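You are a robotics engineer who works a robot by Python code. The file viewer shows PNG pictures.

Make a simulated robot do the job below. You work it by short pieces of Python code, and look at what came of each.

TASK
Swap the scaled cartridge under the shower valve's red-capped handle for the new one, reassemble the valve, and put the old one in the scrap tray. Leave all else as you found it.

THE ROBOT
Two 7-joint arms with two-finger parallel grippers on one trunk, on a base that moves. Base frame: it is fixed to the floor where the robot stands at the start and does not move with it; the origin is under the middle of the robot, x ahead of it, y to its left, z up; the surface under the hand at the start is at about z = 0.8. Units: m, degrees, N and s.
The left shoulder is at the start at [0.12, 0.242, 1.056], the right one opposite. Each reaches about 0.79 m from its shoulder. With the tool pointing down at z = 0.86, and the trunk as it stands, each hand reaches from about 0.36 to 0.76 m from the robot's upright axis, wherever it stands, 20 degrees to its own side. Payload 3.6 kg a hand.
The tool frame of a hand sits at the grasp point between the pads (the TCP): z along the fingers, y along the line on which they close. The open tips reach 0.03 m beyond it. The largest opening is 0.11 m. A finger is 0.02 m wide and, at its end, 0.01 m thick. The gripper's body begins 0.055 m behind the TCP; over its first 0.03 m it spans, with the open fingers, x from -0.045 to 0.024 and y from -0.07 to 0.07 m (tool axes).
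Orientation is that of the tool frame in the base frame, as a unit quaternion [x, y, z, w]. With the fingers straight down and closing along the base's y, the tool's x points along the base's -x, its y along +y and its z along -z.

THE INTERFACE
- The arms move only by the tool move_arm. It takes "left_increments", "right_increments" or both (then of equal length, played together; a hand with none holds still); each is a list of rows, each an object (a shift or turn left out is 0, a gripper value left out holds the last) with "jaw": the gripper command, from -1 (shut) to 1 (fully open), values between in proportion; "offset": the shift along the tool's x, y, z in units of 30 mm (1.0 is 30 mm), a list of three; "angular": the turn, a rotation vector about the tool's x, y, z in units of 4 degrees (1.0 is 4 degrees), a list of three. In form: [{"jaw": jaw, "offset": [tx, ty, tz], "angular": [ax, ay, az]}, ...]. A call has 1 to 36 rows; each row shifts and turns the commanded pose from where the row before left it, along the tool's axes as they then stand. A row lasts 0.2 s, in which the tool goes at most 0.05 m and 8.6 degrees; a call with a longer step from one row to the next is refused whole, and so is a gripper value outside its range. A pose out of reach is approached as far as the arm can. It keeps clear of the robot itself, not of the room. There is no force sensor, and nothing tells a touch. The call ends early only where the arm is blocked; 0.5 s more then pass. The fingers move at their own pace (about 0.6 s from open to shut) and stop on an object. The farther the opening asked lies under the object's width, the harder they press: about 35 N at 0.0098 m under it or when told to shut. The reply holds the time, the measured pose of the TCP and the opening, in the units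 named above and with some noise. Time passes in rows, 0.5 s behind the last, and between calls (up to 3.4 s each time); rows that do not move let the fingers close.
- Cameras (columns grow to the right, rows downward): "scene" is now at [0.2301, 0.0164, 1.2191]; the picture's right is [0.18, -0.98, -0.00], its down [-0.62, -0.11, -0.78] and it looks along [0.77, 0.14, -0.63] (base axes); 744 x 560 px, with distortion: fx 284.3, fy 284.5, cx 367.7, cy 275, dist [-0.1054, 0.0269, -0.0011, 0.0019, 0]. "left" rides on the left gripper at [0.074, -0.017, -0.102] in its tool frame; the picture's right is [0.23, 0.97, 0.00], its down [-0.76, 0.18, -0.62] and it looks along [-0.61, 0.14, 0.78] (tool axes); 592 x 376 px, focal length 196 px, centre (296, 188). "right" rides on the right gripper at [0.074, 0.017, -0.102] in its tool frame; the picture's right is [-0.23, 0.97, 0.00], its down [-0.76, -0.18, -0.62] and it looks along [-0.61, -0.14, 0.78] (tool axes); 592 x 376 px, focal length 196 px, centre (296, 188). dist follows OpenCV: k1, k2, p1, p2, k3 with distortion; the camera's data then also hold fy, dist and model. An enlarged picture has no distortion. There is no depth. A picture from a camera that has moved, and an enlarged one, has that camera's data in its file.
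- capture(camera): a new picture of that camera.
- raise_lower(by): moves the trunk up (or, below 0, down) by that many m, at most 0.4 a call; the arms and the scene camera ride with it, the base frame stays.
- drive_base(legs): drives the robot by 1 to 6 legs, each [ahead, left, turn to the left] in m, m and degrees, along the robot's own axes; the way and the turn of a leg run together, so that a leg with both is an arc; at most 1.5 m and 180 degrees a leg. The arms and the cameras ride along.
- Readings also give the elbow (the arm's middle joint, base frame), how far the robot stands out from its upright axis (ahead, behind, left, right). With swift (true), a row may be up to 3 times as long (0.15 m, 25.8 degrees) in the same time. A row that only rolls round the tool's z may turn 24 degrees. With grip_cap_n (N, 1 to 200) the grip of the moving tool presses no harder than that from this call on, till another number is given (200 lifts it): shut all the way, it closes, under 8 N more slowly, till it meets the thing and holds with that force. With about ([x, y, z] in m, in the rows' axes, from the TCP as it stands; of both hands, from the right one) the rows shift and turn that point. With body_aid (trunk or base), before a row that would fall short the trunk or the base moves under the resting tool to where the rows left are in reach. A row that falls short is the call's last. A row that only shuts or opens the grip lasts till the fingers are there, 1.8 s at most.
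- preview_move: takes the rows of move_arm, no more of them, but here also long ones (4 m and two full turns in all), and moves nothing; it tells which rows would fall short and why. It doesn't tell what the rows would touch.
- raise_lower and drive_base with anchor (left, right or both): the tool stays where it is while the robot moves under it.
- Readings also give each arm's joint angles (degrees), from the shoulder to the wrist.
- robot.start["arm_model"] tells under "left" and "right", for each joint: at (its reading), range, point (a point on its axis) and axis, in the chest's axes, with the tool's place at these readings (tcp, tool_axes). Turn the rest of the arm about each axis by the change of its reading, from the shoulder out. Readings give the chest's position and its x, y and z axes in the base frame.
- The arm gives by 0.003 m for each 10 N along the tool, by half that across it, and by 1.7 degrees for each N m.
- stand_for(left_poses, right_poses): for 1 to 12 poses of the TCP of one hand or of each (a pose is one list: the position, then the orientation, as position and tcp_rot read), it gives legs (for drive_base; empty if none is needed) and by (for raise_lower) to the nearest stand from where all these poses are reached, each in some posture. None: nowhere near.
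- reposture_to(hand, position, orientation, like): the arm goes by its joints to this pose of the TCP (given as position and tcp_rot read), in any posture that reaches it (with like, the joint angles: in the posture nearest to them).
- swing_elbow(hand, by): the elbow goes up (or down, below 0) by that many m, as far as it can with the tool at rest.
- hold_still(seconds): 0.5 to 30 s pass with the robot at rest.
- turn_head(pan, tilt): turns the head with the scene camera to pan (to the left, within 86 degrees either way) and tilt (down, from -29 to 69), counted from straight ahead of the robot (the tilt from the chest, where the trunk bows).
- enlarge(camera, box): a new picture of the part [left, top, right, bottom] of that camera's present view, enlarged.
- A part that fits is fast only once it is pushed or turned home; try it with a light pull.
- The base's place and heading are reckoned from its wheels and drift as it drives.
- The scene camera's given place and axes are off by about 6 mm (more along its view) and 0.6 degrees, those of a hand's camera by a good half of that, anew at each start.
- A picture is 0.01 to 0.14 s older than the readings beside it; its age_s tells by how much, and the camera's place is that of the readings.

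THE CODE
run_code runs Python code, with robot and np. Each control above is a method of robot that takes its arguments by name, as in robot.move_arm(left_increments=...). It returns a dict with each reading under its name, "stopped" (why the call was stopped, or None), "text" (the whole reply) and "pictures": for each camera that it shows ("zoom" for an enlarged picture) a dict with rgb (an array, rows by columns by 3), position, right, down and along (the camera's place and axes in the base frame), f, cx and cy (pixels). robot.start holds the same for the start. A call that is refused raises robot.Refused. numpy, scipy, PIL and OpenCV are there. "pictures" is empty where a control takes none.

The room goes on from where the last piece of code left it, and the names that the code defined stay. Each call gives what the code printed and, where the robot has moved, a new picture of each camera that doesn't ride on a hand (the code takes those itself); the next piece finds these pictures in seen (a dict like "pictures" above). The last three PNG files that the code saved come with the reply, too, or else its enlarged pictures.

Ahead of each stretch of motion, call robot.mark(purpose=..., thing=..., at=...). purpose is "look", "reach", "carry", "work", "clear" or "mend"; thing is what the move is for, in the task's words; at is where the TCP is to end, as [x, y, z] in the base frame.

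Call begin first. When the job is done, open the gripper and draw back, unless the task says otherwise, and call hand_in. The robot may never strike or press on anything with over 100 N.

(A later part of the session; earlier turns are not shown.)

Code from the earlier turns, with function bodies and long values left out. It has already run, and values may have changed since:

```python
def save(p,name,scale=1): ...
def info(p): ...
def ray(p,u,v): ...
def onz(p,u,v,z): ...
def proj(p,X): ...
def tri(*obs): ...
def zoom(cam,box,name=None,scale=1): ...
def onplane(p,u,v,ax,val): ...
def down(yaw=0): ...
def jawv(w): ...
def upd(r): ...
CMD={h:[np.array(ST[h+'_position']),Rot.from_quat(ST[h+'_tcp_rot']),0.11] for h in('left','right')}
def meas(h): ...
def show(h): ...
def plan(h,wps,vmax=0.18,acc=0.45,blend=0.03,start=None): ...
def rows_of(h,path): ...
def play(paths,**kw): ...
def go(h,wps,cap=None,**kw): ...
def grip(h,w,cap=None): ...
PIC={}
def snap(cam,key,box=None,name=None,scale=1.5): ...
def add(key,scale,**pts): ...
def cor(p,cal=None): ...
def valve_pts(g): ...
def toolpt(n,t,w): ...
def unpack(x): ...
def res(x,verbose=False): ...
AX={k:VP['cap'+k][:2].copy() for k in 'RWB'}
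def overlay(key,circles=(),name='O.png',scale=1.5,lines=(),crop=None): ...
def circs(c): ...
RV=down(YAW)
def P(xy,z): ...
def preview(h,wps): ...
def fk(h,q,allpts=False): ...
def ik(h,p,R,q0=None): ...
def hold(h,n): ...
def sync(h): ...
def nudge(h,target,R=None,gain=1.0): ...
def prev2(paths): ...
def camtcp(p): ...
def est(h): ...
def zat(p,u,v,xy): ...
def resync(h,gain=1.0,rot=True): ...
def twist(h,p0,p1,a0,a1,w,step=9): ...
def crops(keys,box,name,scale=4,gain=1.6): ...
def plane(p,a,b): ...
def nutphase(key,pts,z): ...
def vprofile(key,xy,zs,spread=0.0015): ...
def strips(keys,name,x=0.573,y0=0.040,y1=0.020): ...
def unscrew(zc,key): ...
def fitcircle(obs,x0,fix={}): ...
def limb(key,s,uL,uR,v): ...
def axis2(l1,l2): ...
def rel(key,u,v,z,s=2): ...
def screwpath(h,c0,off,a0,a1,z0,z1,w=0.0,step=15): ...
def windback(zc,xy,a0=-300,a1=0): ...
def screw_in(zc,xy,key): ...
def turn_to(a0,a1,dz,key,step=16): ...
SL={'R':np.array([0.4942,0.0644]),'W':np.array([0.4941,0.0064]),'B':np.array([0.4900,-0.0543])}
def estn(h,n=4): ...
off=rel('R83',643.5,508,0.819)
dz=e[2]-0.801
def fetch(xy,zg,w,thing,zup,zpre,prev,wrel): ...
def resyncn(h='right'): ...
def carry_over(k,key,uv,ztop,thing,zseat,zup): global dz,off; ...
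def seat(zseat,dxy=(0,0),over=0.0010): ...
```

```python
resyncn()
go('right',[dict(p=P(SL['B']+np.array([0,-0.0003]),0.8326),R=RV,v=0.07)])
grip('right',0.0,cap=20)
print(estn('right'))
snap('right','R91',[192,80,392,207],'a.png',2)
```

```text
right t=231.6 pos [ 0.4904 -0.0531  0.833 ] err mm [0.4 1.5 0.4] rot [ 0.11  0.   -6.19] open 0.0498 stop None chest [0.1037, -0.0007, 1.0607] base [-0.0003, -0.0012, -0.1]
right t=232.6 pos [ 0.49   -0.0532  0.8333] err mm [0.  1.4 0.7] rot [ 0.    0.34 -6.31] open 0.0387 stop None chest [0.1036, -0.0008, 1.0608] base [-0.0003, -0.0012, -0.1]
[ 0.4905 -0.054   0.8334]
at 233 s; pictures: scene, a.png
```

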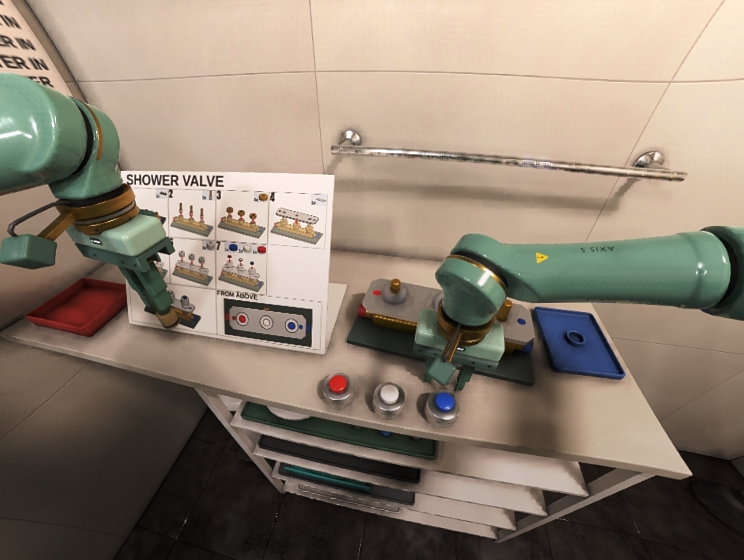

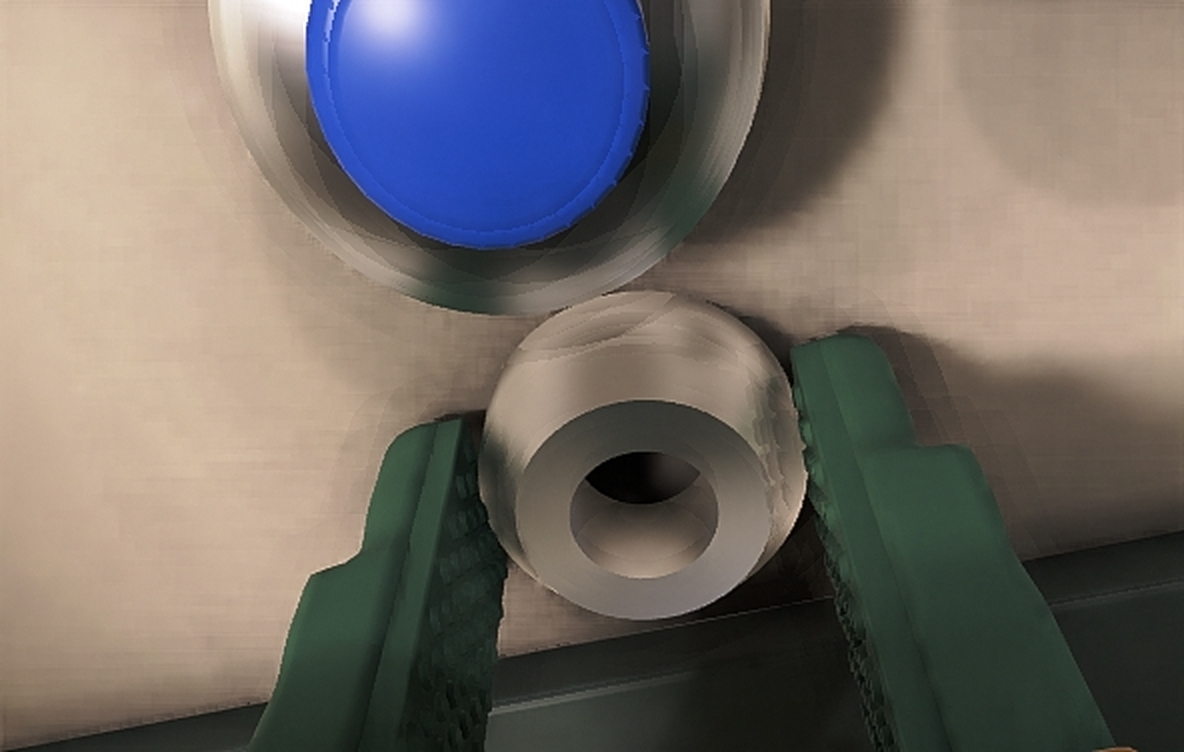

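```python
carry_over('B','R91',(644,514),0.819,'sleeve for the blue stem',0.879,0.961)
snap('right','R92',[192,80,392,207])
overlay('R92',[(AX['B'],0.912,0.0065),(AX['B'],0.879,0.0095),(AX['B'],0.935,0.0085),(AX['W'],0.912,0.0065)],'a.png',2)
snap('scene','S92',[465,260,555,328])
overlay('S92',[(AX['B'],0.912,0.0065),(AX['B'],0.879,0.0095),(AX['B'],0.935,0.0085)],'b.png',1.3)
```

```text
offset mm [-0.8176 -0.284 ] dz 0.03236312390388296
right t=235.2 pos [ 0.5791 -0.1383  0.9474] err mm [ 2.1 -1.7 -2. ] rot [ 0.    0.34 -6.31] open 0.0387 stop None chest [0.1037, -0.0008, 1.0607] base [-0.0003, -0.0012, -0.1]
[ 0.5788 -0.1388  0.9477] [ 0.577  -0.1366]
at 235 s; pictures: scene, a.png, b.png
```

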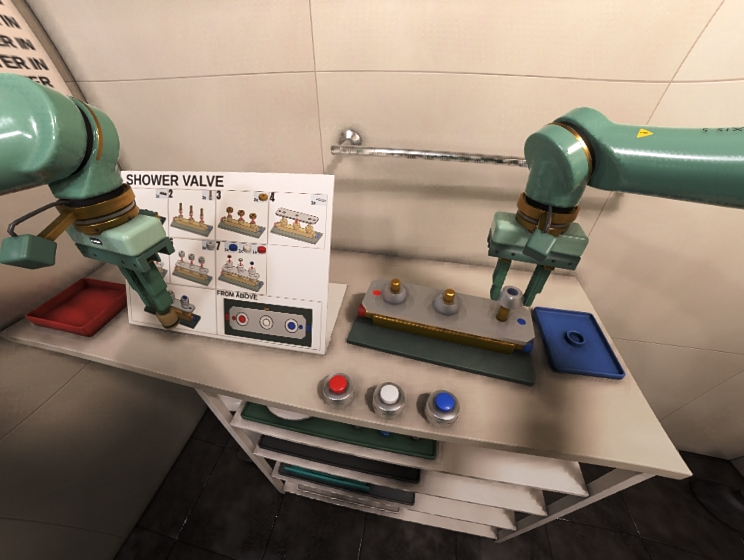

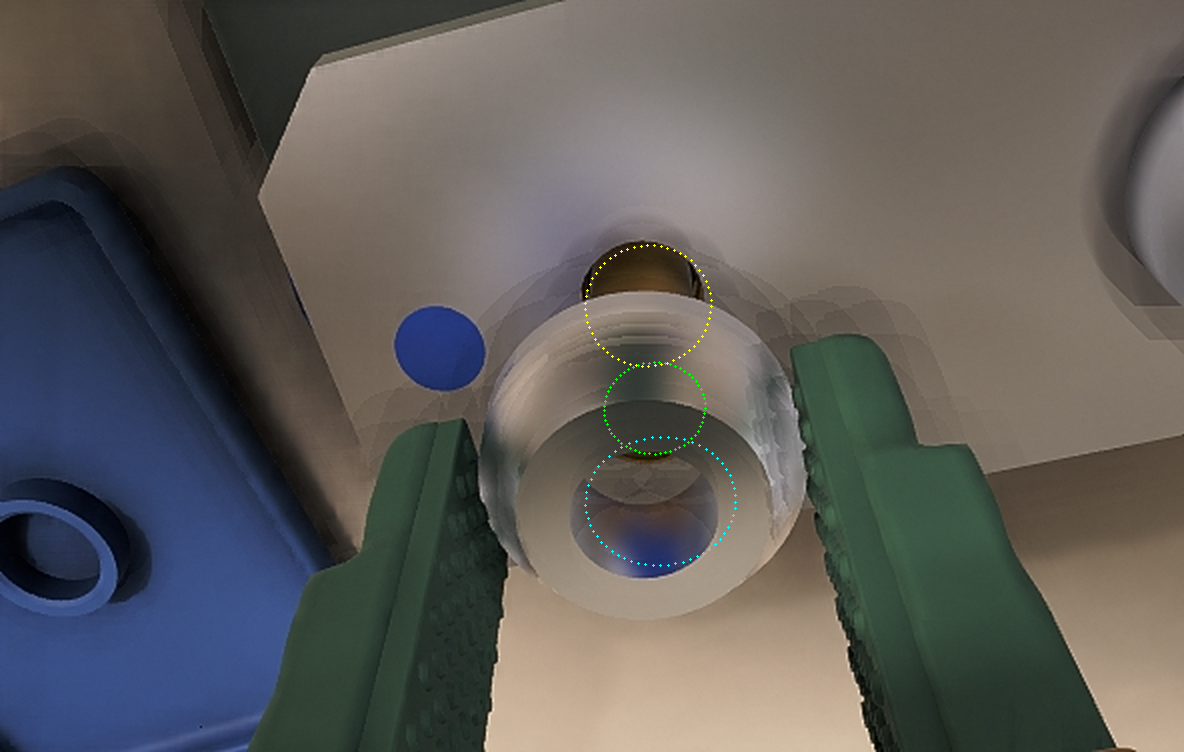

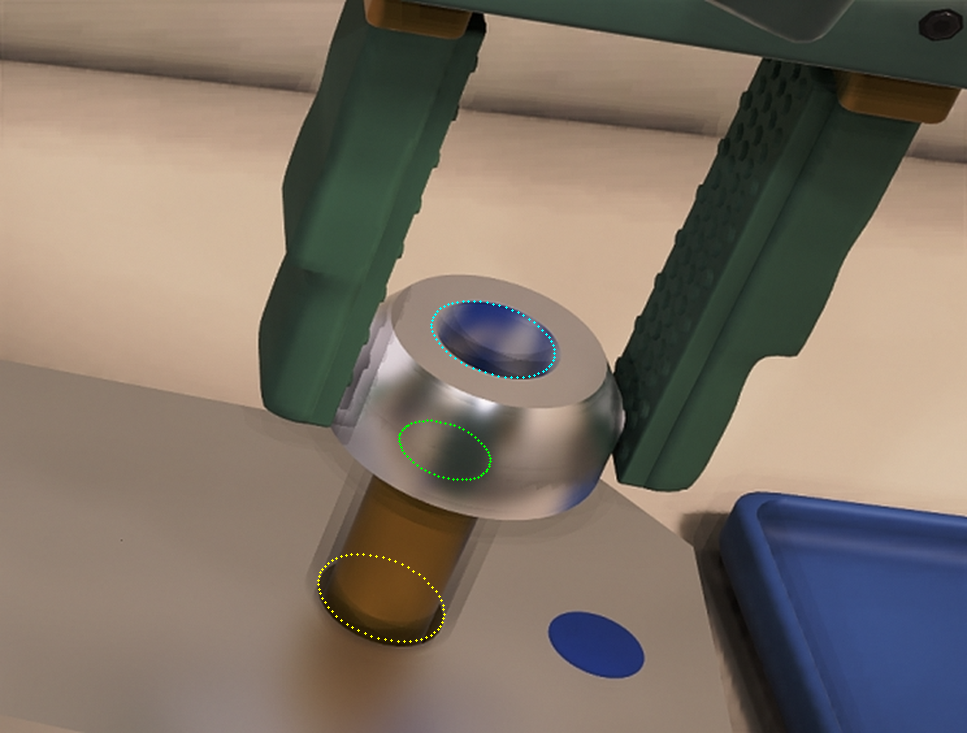

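```python
p0=CMD['right'][0].copy();e=estn('right');zc=p0[2]-e[2]
q=p0[:2]+np.array([-0.0014,0.0015]);zf=0.879+dz-0.001+zc
go('right',[dict(p=P(q,p0[2]-0.0008),v=0.01,b=0.0005),dict(p=P(q,0.9065+dz+zc),v=0.018,b=0.001),dict(p=P(q,zf+0.005),v=0.045,b=0.001),dict(p=P(q,zf),v=0.018)])
print(estn('right'),0.879+dz)
snap('right','R93',[192,80,392,207],'a.png',1.5)
snap('scene','S93',[425,265,555,363],'b.png',1.3)
```

```text
right t=237.1 pos [ 0.577  -0.1373  0.9102] err mm [ 1.4 -2.2 -1.8] rot [ 0.    0.34 -6.31] open 0.0387 stop None chest [0.1035, -0.0008, 1.0608] base [-0.0003, -0.0012, -0.1]
[ 0.5765 -0.1369  0.9112] 0.911363123903883
at 237 s; pictures: scene, a.png, b.png
```

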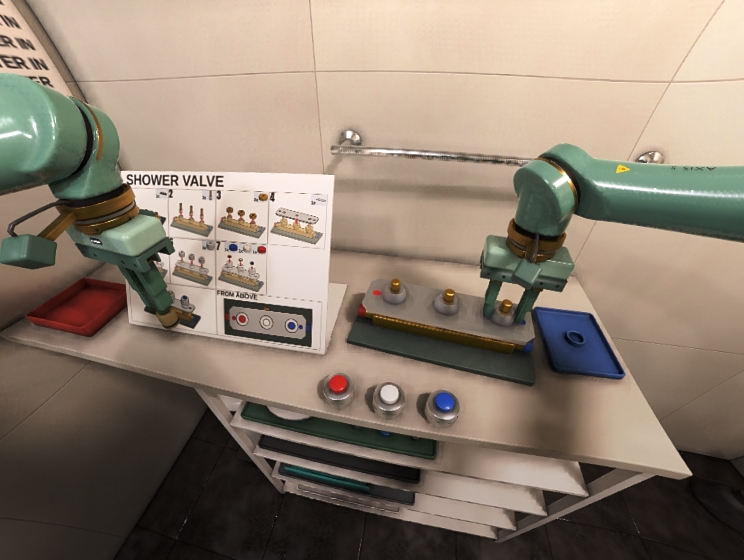

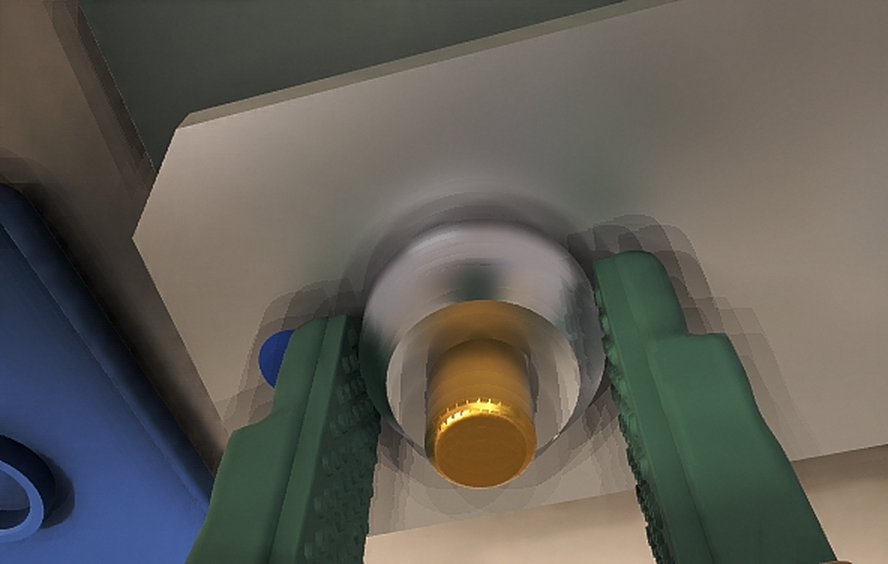

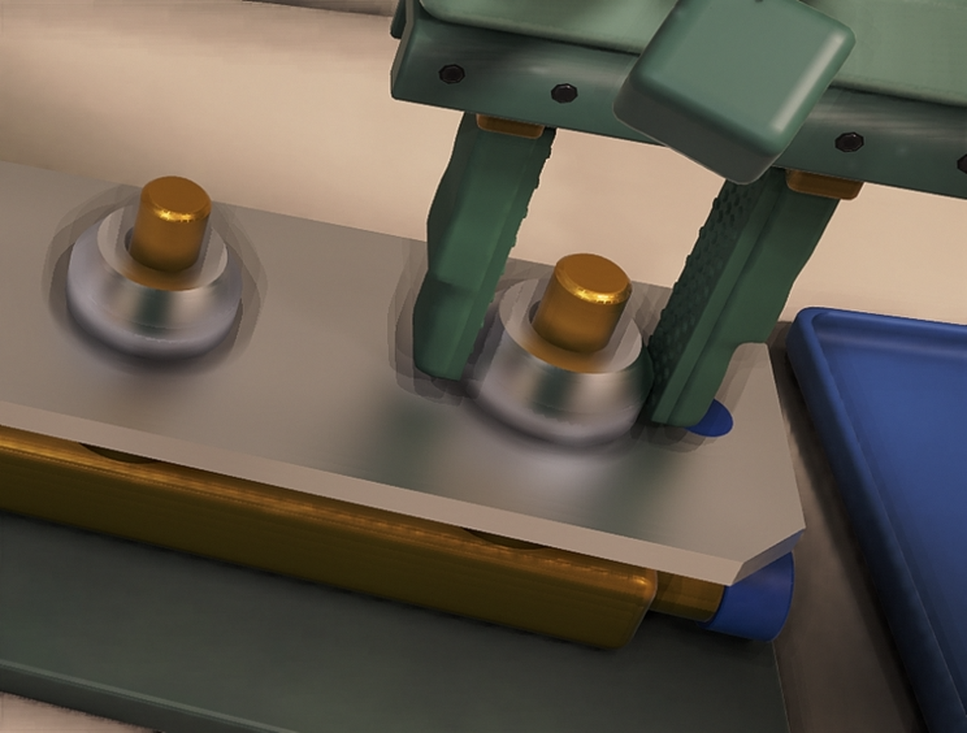

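```python
HD={'R':np.array([0.4365,0.106]),'W':np.array([0.4375,0.0275]),'B':np.array([0.437,-0.050])}
snap('scene','S94',[310,355,470,440])
overlay('S94',[(HD[k],0.8375,0.0115) for k in HD],'b.png',1.5)
fetch(HD['B'],0.836,0.06,'blue-capped handle',0.956,0.876,'sleeve on the blue stem',0.052)
print(estn('right'))
snap('right','R95',[192,60,392,187])
overlay('R95',[(HD['B'],0.8375,0.0115),(HD['B'],0.815,0.0235)],'a.png',2)
```

```text
right t=237.7 pos [ 0.5773 -0.1346  0.9104] err mm [ 1.7  0.5 -1.6] rot [ 0.    0.34 -6.31] open 0.0516 stop None chest [0.1036, -0.0008, 1.0607] base [-0.0003, -0.0012, -0.1]
right t=240.1 pos [ 0.4369 -0.0515  0.8763] err mm [-0.1 -1.5  0.3] rot [ 0.11 -0.23 -6.54] open 0.0598 stop None chest [0.1036, -0.0008, 1.0608] base [-0.0003, -0.0012, -0.1]
[ 0.4361 -0.0521  0.877 ]
at 240 s; pictures: scene, b.png, a.png
```

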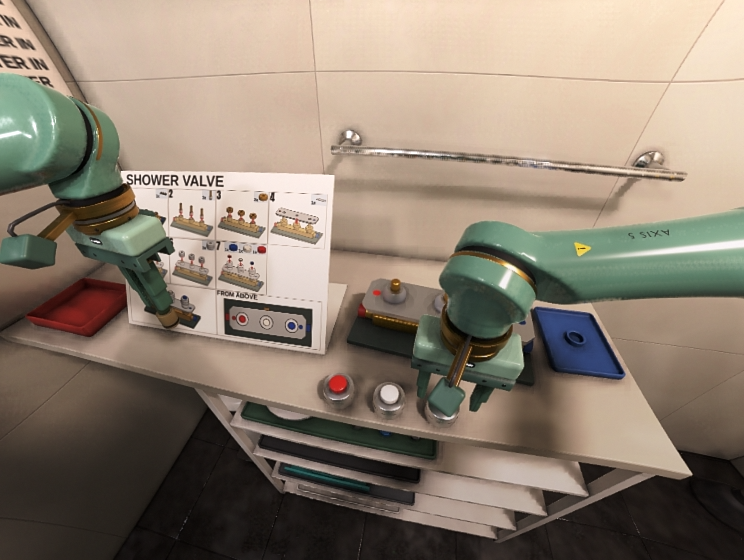

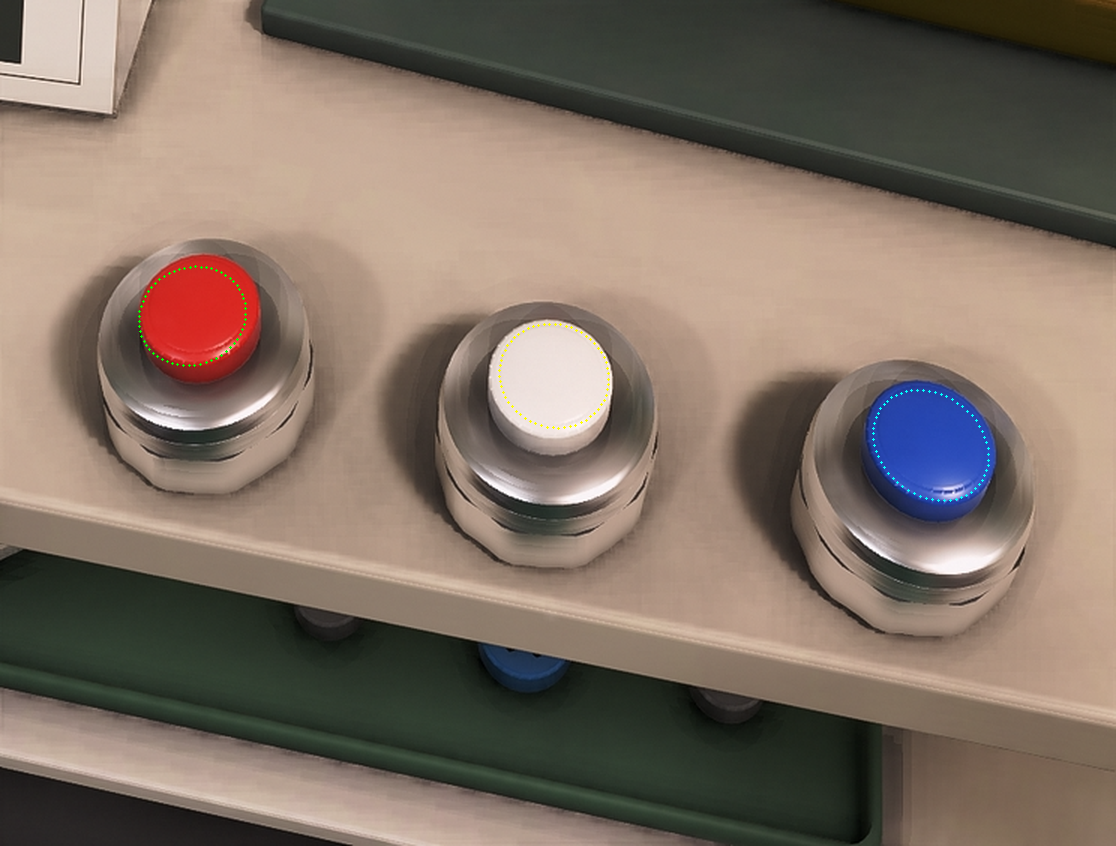

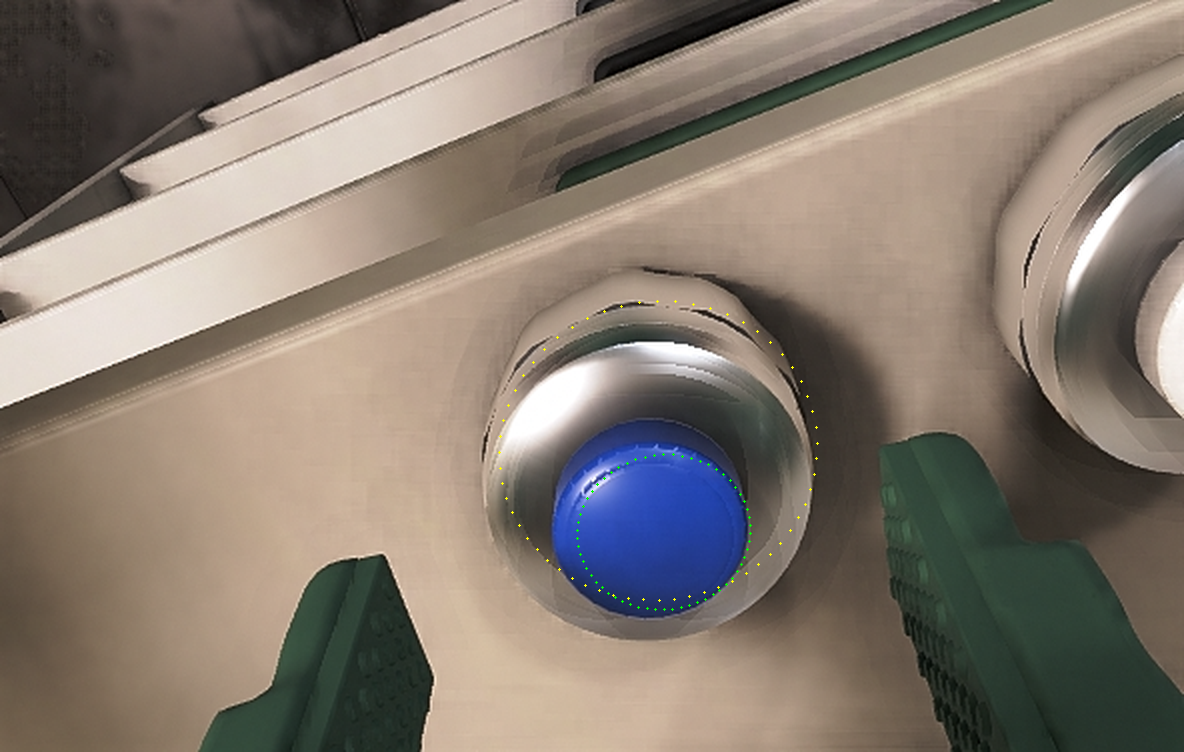

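```python
o=rel('R95',650,532,0.8375);print(o*1000)
resyncn();tg=CMD['right'][0][:2]+o;print(tg)
go('right',[dict(p=P(tg,0.8360),R=RV,v=0.08)])
grip('right',0.0,cap=25)
print(estn('right'))
snap('right','R96',[192,100,392,227],'a.png',2)
save(PIC['R7'],'b.png',2)
```

```text
[0.0816 0.9192]
[ 0.4361 -0.0511]
right t=241.2 pos [ 0.4371 -0.05    0.8351] err mm [ 1.   1.1 -0.9] rot [ 0.11 -0.11 -6.54] open 0.0598 stop None chest [0.1037, -0.0008, 1.0607] base [-0.0003, -0.0012, -0.1]
right t=242.4 pos [ 0.4367 -0.0499  0.8352] err mm [ 0.6  1.2 -0.8] rot [ 0.    0.   -6.31] open 0.047 stop None chest [0.1036, -0.0008, 1.0607] base [-0.0003, -0.0012, -0.1]
[ 0.4364 -0.0497  0.8346]
at 242 s; pictures: scene, a.png, b.png
```

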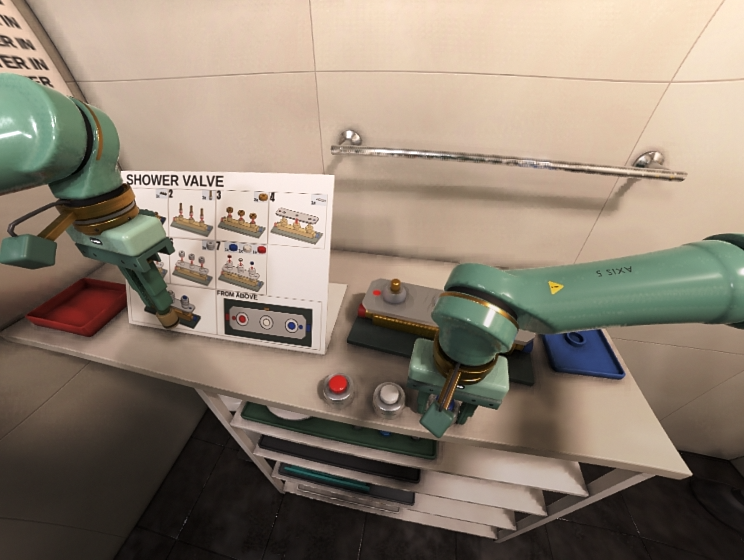

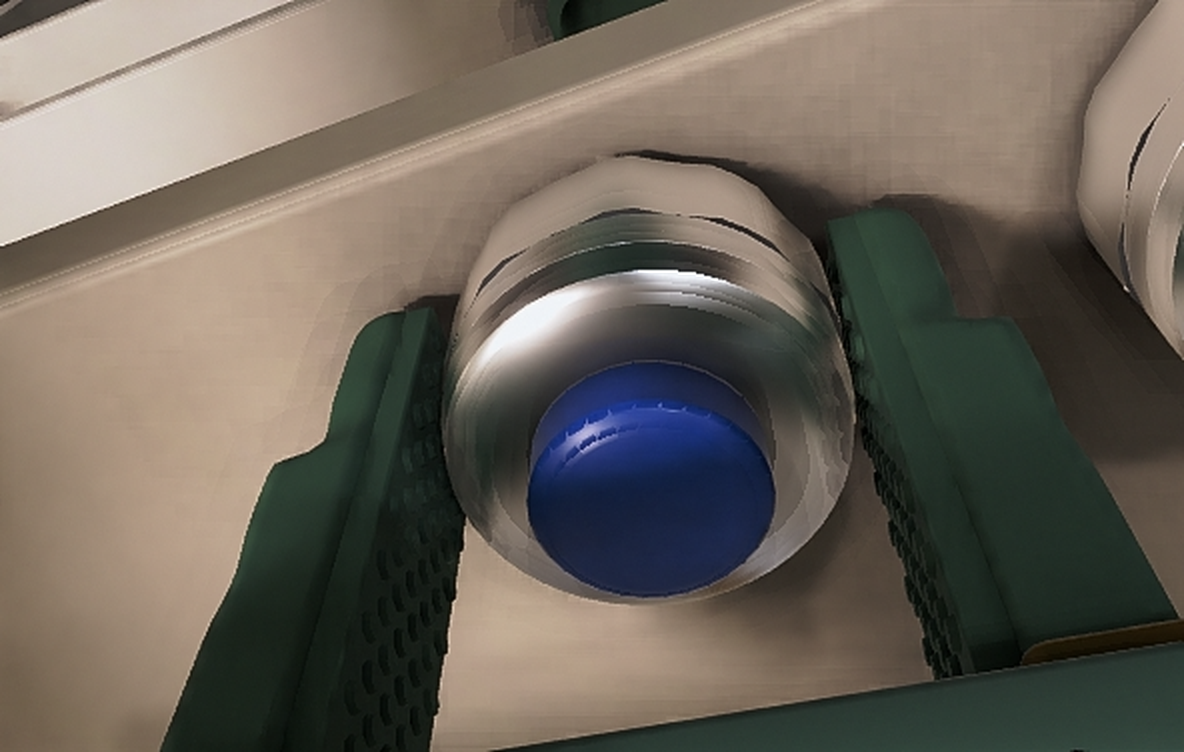

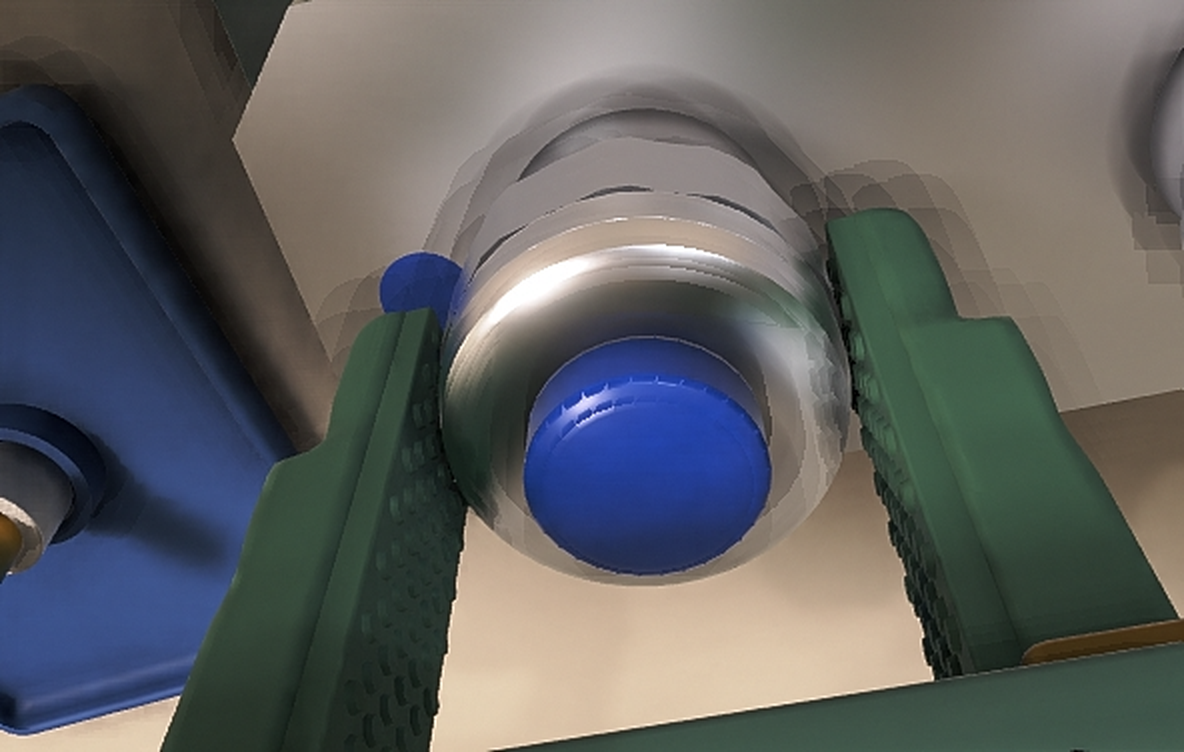

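```python
def relz(key,u,v,dzt,s=2):
    p=PIC[key];t,R=camtcp(p);X=onz(cor(p),u/s,v/s,t[2]+dzt);return (X-t)[:2]
print('ref',relz('R7',647,476,0.9344-0.9322)*1000)
carry_over('B','R96',(651,499),0.8375,'blue-capped handle',0.897,0.966)
snap('right','R97',[192,80,392,207])
overlay('R97',[(AX['B'],0.912,0.0065),(AX['B'],0.879,0.0195),(AX['B'],0.917+0.0365,0.0125),(AX['W'],0.912,0.0065)],'a.png',2)
snap('scene','S97',[465,255,555,323])
overlay('S97',[(AX['B'],0.912,0.0065),(AX['B'],0.879,0.0195),(AX['B'],0.917+0.0365,0.0115),(AX['B'],0.917,0.0235)],'b.png',1.3)
```

```text
ref [-1.4242 -0.141 ]
offset mm [ 1.0238 -0.5288] dz 0.03357134839727627
right t=245.3 pos [ 0.5749 -0.1377  0.9498] err mm [-0.2 -1.4 -0.8] rot [ 0.   -0.11 -6.31] open 0.047 stop None chest [0.1036, -0.0009, 1.0607] base [-0.0003, -0.0012, -0.1]
[ 0.5753 -0.1374  0.9501] [ 0.5751 -0.1363]
at 245 s; pictures: scene, a.png, b.png
```

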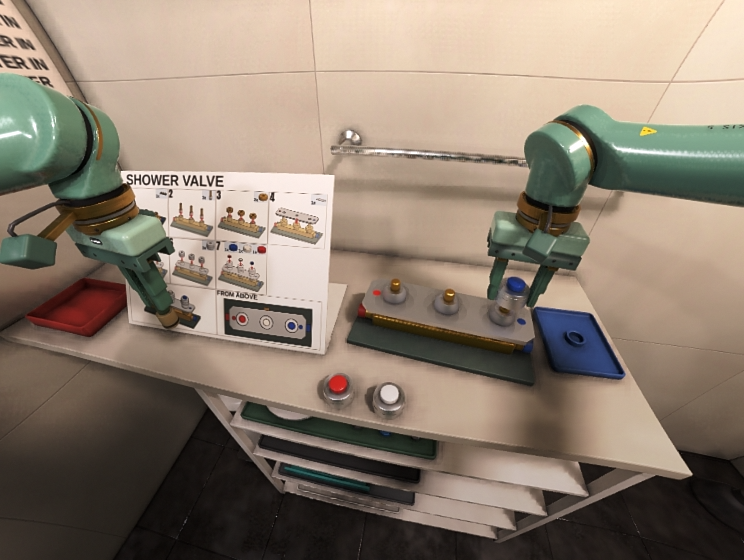

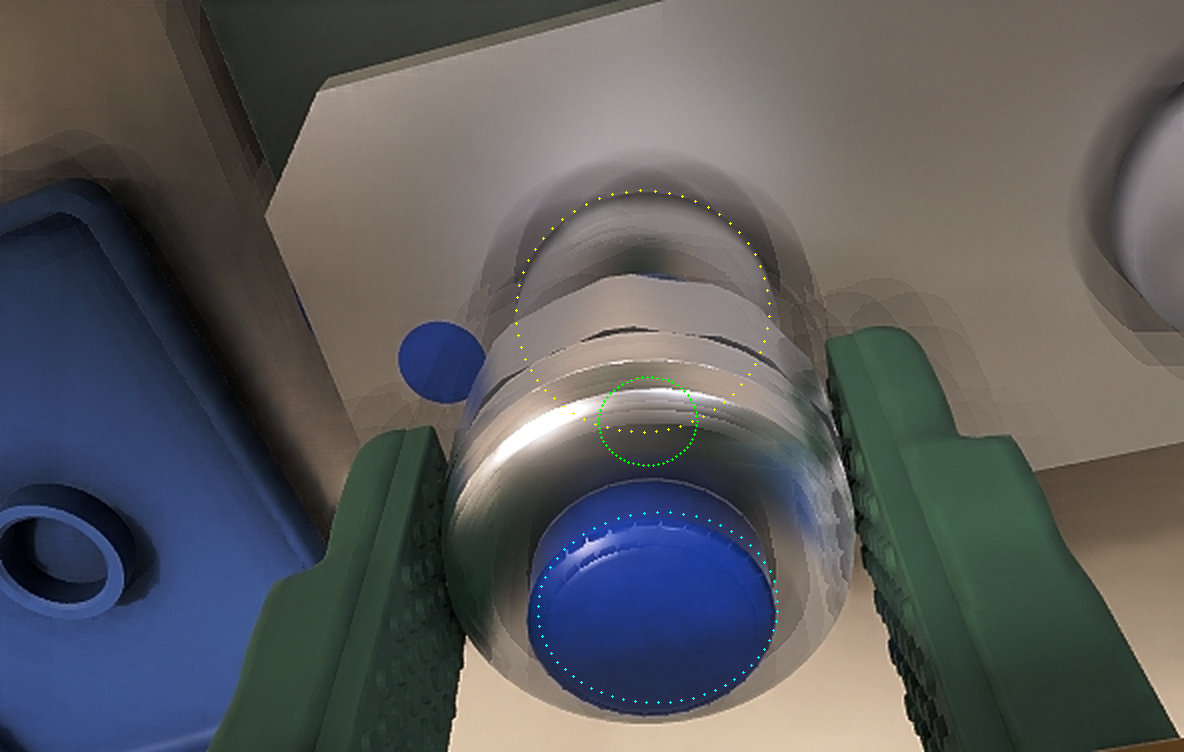

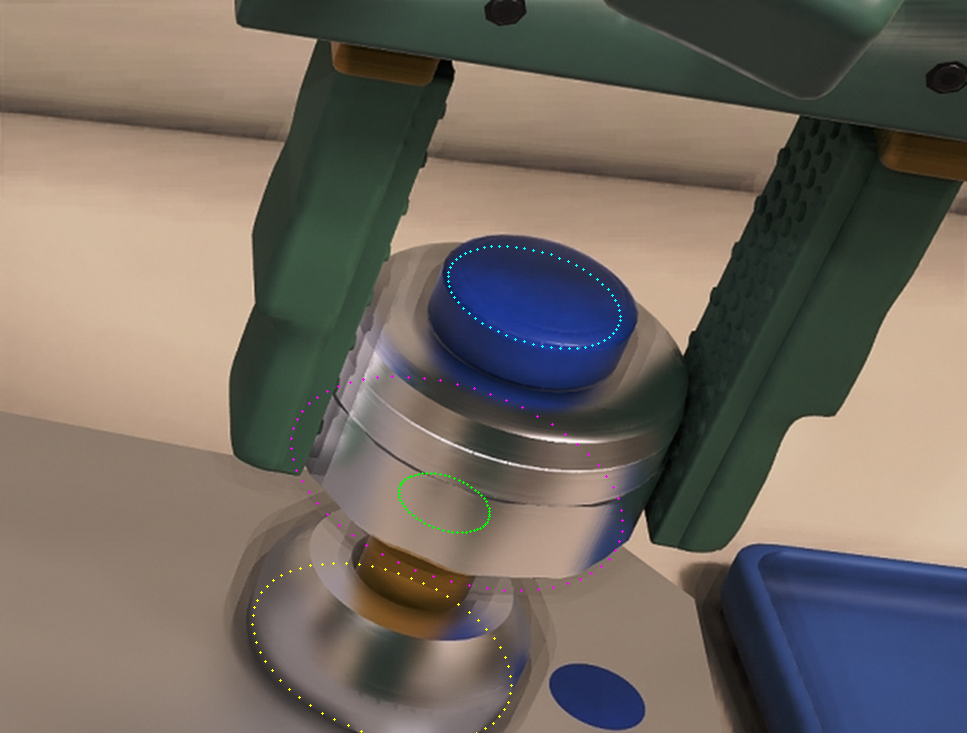

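```python
def seath(dxy,over=0.0015):
    p0=CMD['right'][0].copy();e=estn('right');zc=p0[2]-e[2]
    q=p0[:2]+np.array(dxy);zf=0.897+dz-over+zc
    go('right',[dict(p=P(q,p0[2]-0.0015),v=0.012,b=0.0005),dict(p=P(q,zf),v=0.018)])
    print(estn('right'),'expected seated z',0.897+dz,'aimed',zf-zc)
seath((0.0003,0.0008))
snap('right','R98',[192,100,392,227],'a.png',2)
snap('scene','S98',[440,265,560,355],'b.png',1.3)
save(PIC['ZS2'],'c.png',1.3)
```

```text
right t=247.0 pos [ 0.576  -0.135   0.9311] err mm [0.6 0.5 1.6] rot [ 0.    0.   -6.31] open 0.047 stop None chest [0.1037, -0.0009, 1.0607] base [-0.0003, -0.0012, -0.1]
[ 0.5752 -0.1359  0.9306] expected seated z 0.9305713483972763 aimed 0.9290713483972763
at 247 s; pictures: scene, a.png, b.png, c.png
```

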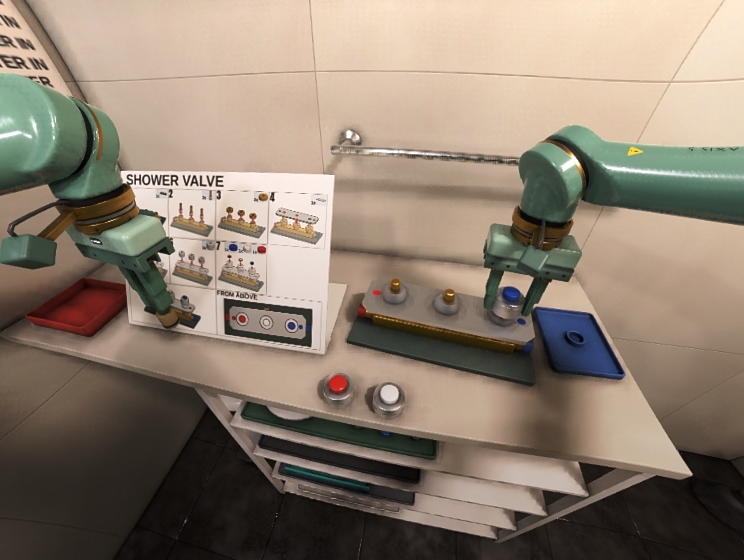

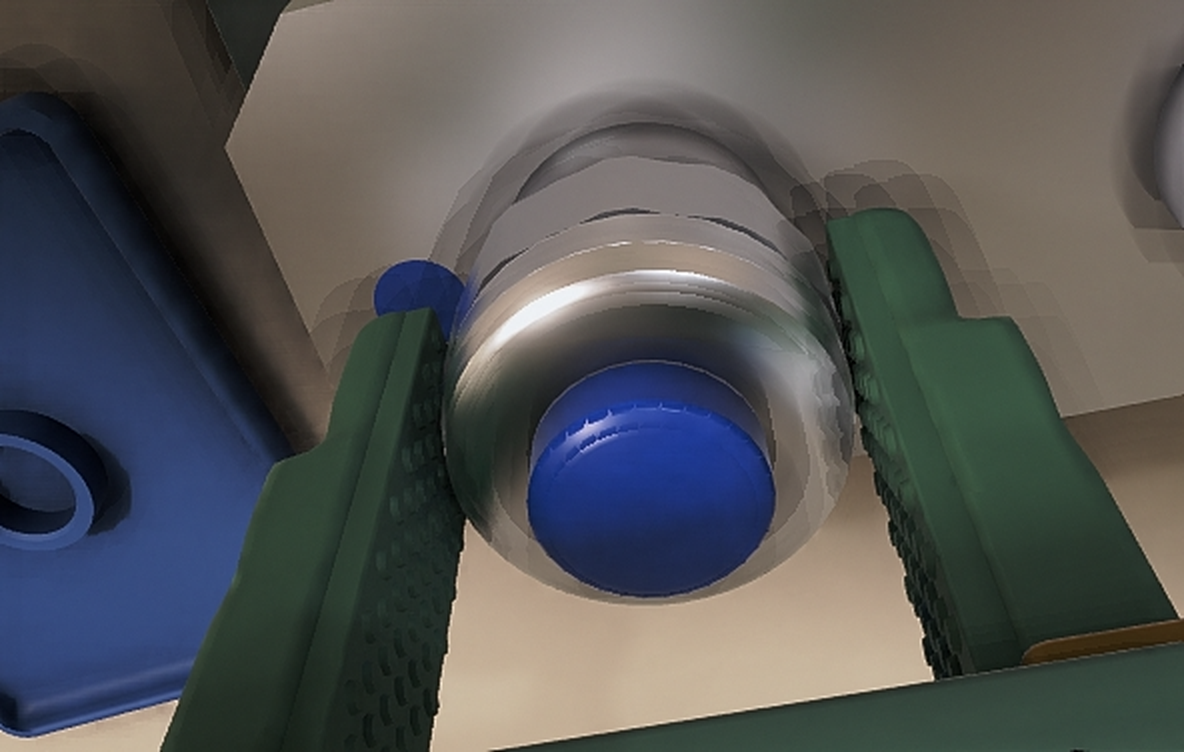

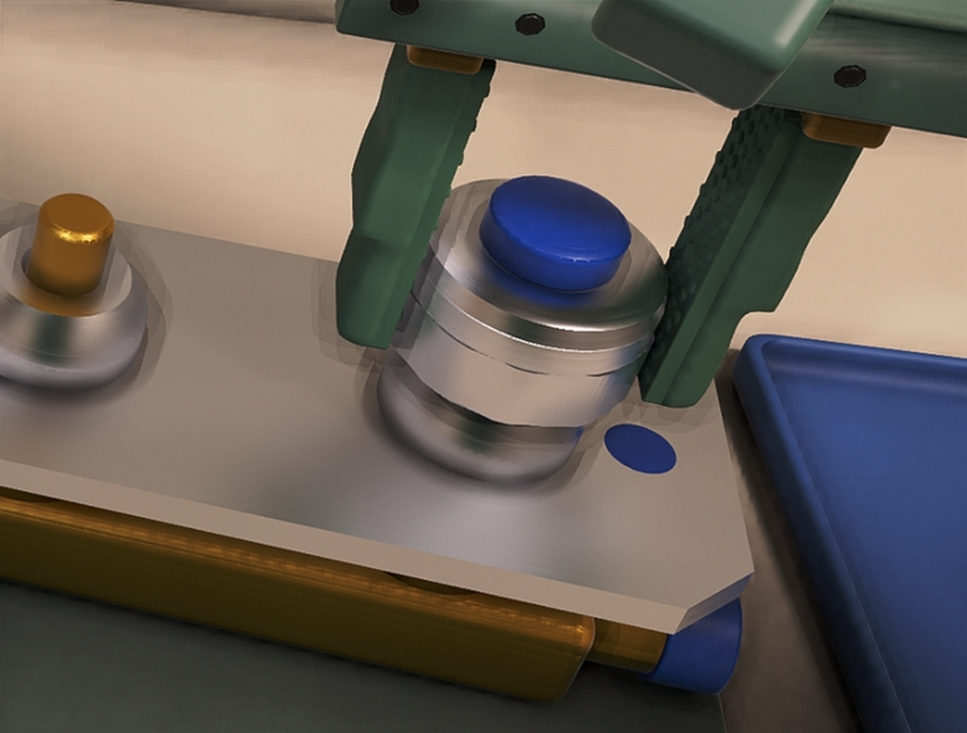

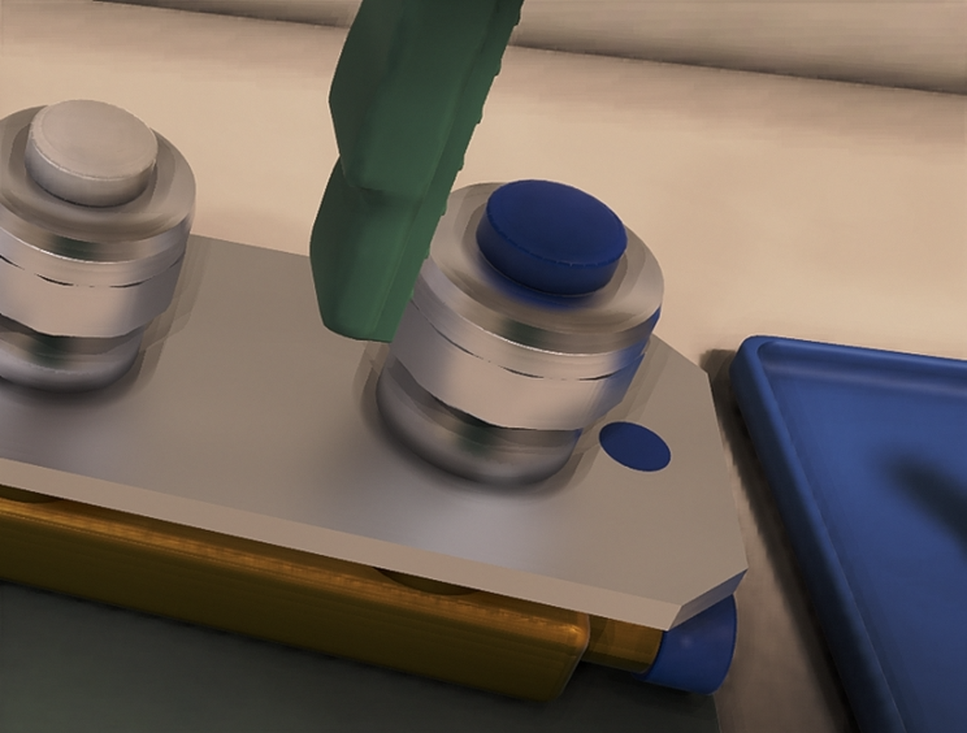

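```python
robot.mark(purpose='work',thing='blue-capped handle, press home',at=[0.5755,-0.136,0.930])
p0=CMD['right'][0].copy()
go('right',[dict(p=p0+np.array([0,0,-0.0035]),v=0.015)])
print(estn('right'))
snap('right','R99',[192,100,392,227],'a.png',2)
snap('scene','S99',[440,265,560,355],'b.png',1.3)
```

```text
right t=247.6 pos [ 0.5761 -0.1348  0.931 ] err mm [0.7 0.7 5. ] rot [ 0.11 -0.11 -6.42] open 0.047 stop None chest [0.1022, -0.0002, 1.0614] base [-0.0003, -0.0012, -0.1]
[ 0.5753 -0.1356  0.9305]
at 248 s; pictures: scene, a.png, b.png
```

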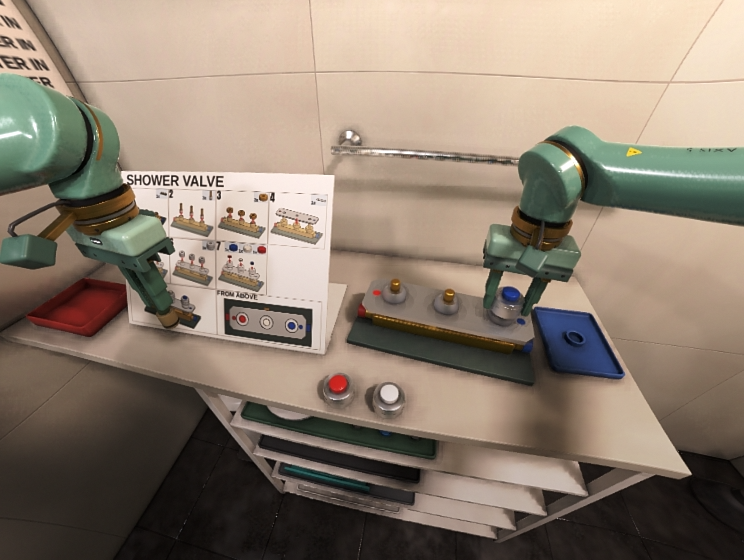

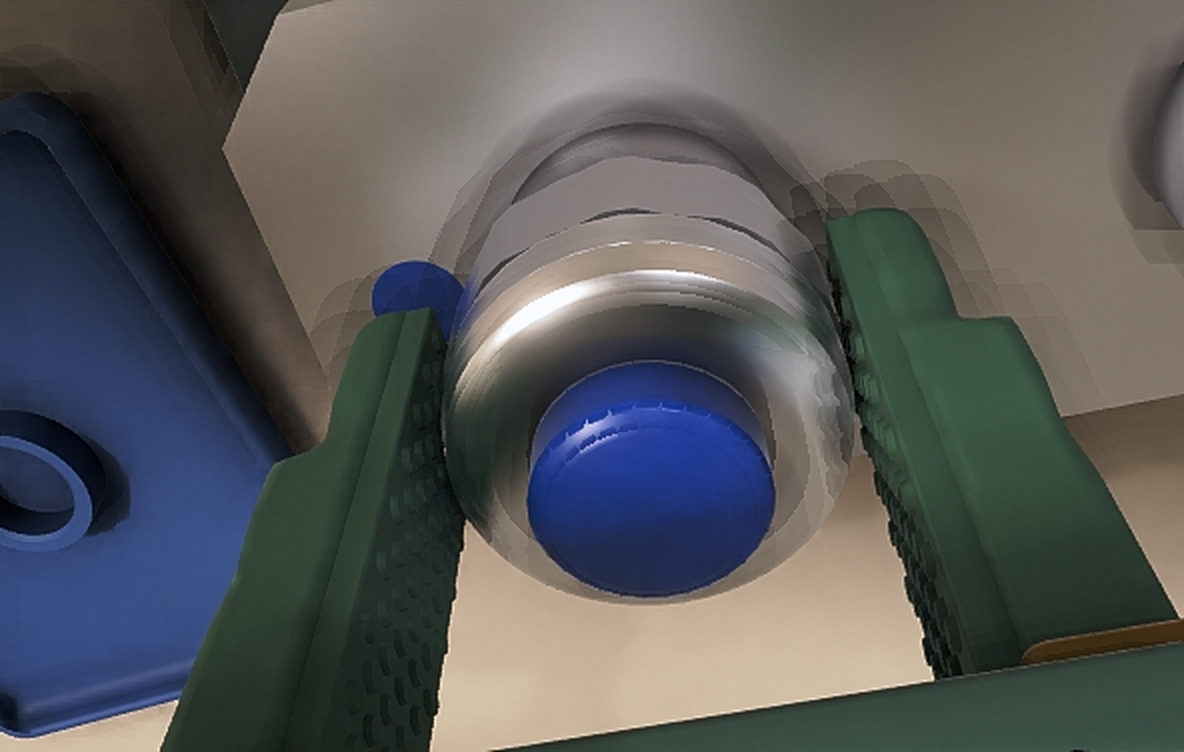

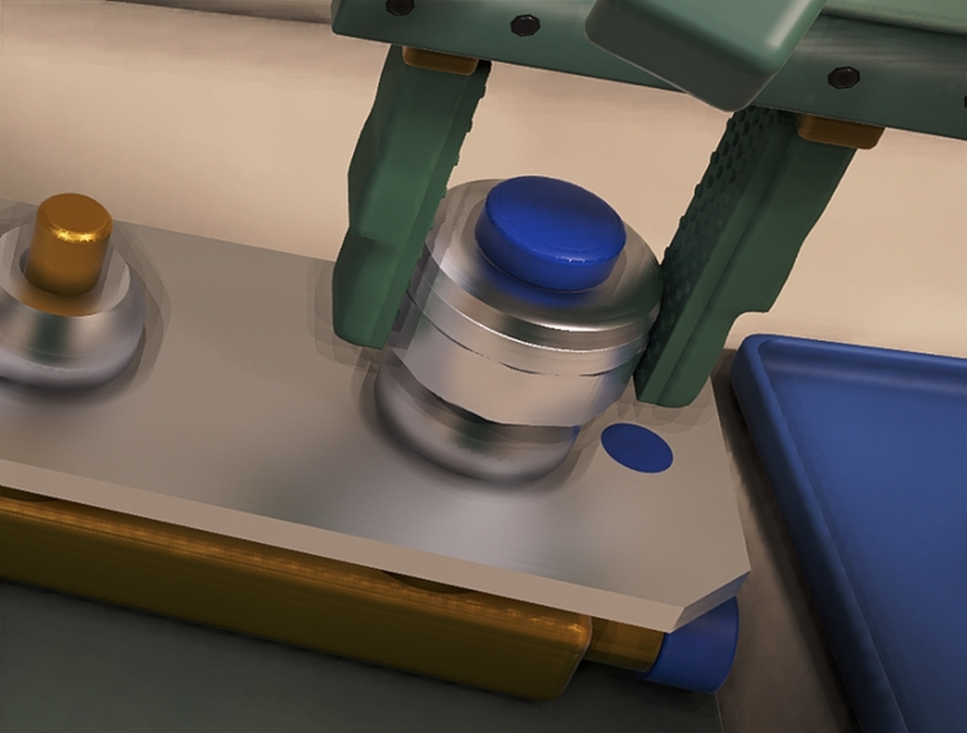

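```python
def fetchh(xy,thing,prev,unload):
    p0=CMD['right'][0].copy();R=CMD['right'][1]
    robot.mark(purpose='clear',thing=prev,at=[p0[0],p0[1],0.975])
    p1=p0+np.array([0,0,unload])
    play({'right':[(p1,R,0.0),(p1,R,0.06),(p1,R,0.06)]})
    resyncn();p0=CMD['right'][0].copy()
    robot.mark(purpose='reach',thing=thing,at=[*xy,0.836])
    mid=np.array([xy[0]+0.25*(p0[0]-xy[0]),xy[1]+0.25*(p0[1]-xy[1]),0.955])
    go('right',[dict(p=[p0[0],p0[1],0.978],b=0.012,v=0.12),dict(p=mid,R=RV,w=0.06,b=0.03),dict(p=P(xy,0.90),b=0.02),dict(p=P(xy,0.876),v=0.1)])
fetchh(HD['W'],'white-capped handle','blue-capped handle',0.004)
print(estn('right'))
snap('right','R100',[192,60,392,187])
overlay('R100',[(HD['W'],0.838,0.0125)],'a.png',2)
snap('scene','S100',[440,265,560,355],'b.png',1.3)
```

```text
right t=248.5 pos [ 0.5753 -0.1346  0.9314] err mm [-0.1  0.9  1.4] rot [ 0.    0.   -6.42] open 0.0599 stop None chest [0.1018, -0.0, 1.0591] base [-0.0003, -0.0012, -0.1]
right t=251.2 pos [0.4401 0.0274 0.8753] err mm [ 2.6 -0.1 -0.7] rot [-0.11  0.   -6.42] open 0.0599 stop None chest [0.1018, 0.0001, 1.0591] base [-0.0003, -0.0012, -0.1]
[0.4388 0.0273 0.8758]
at 251 s; pictures: scene, a.png, b.png
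```

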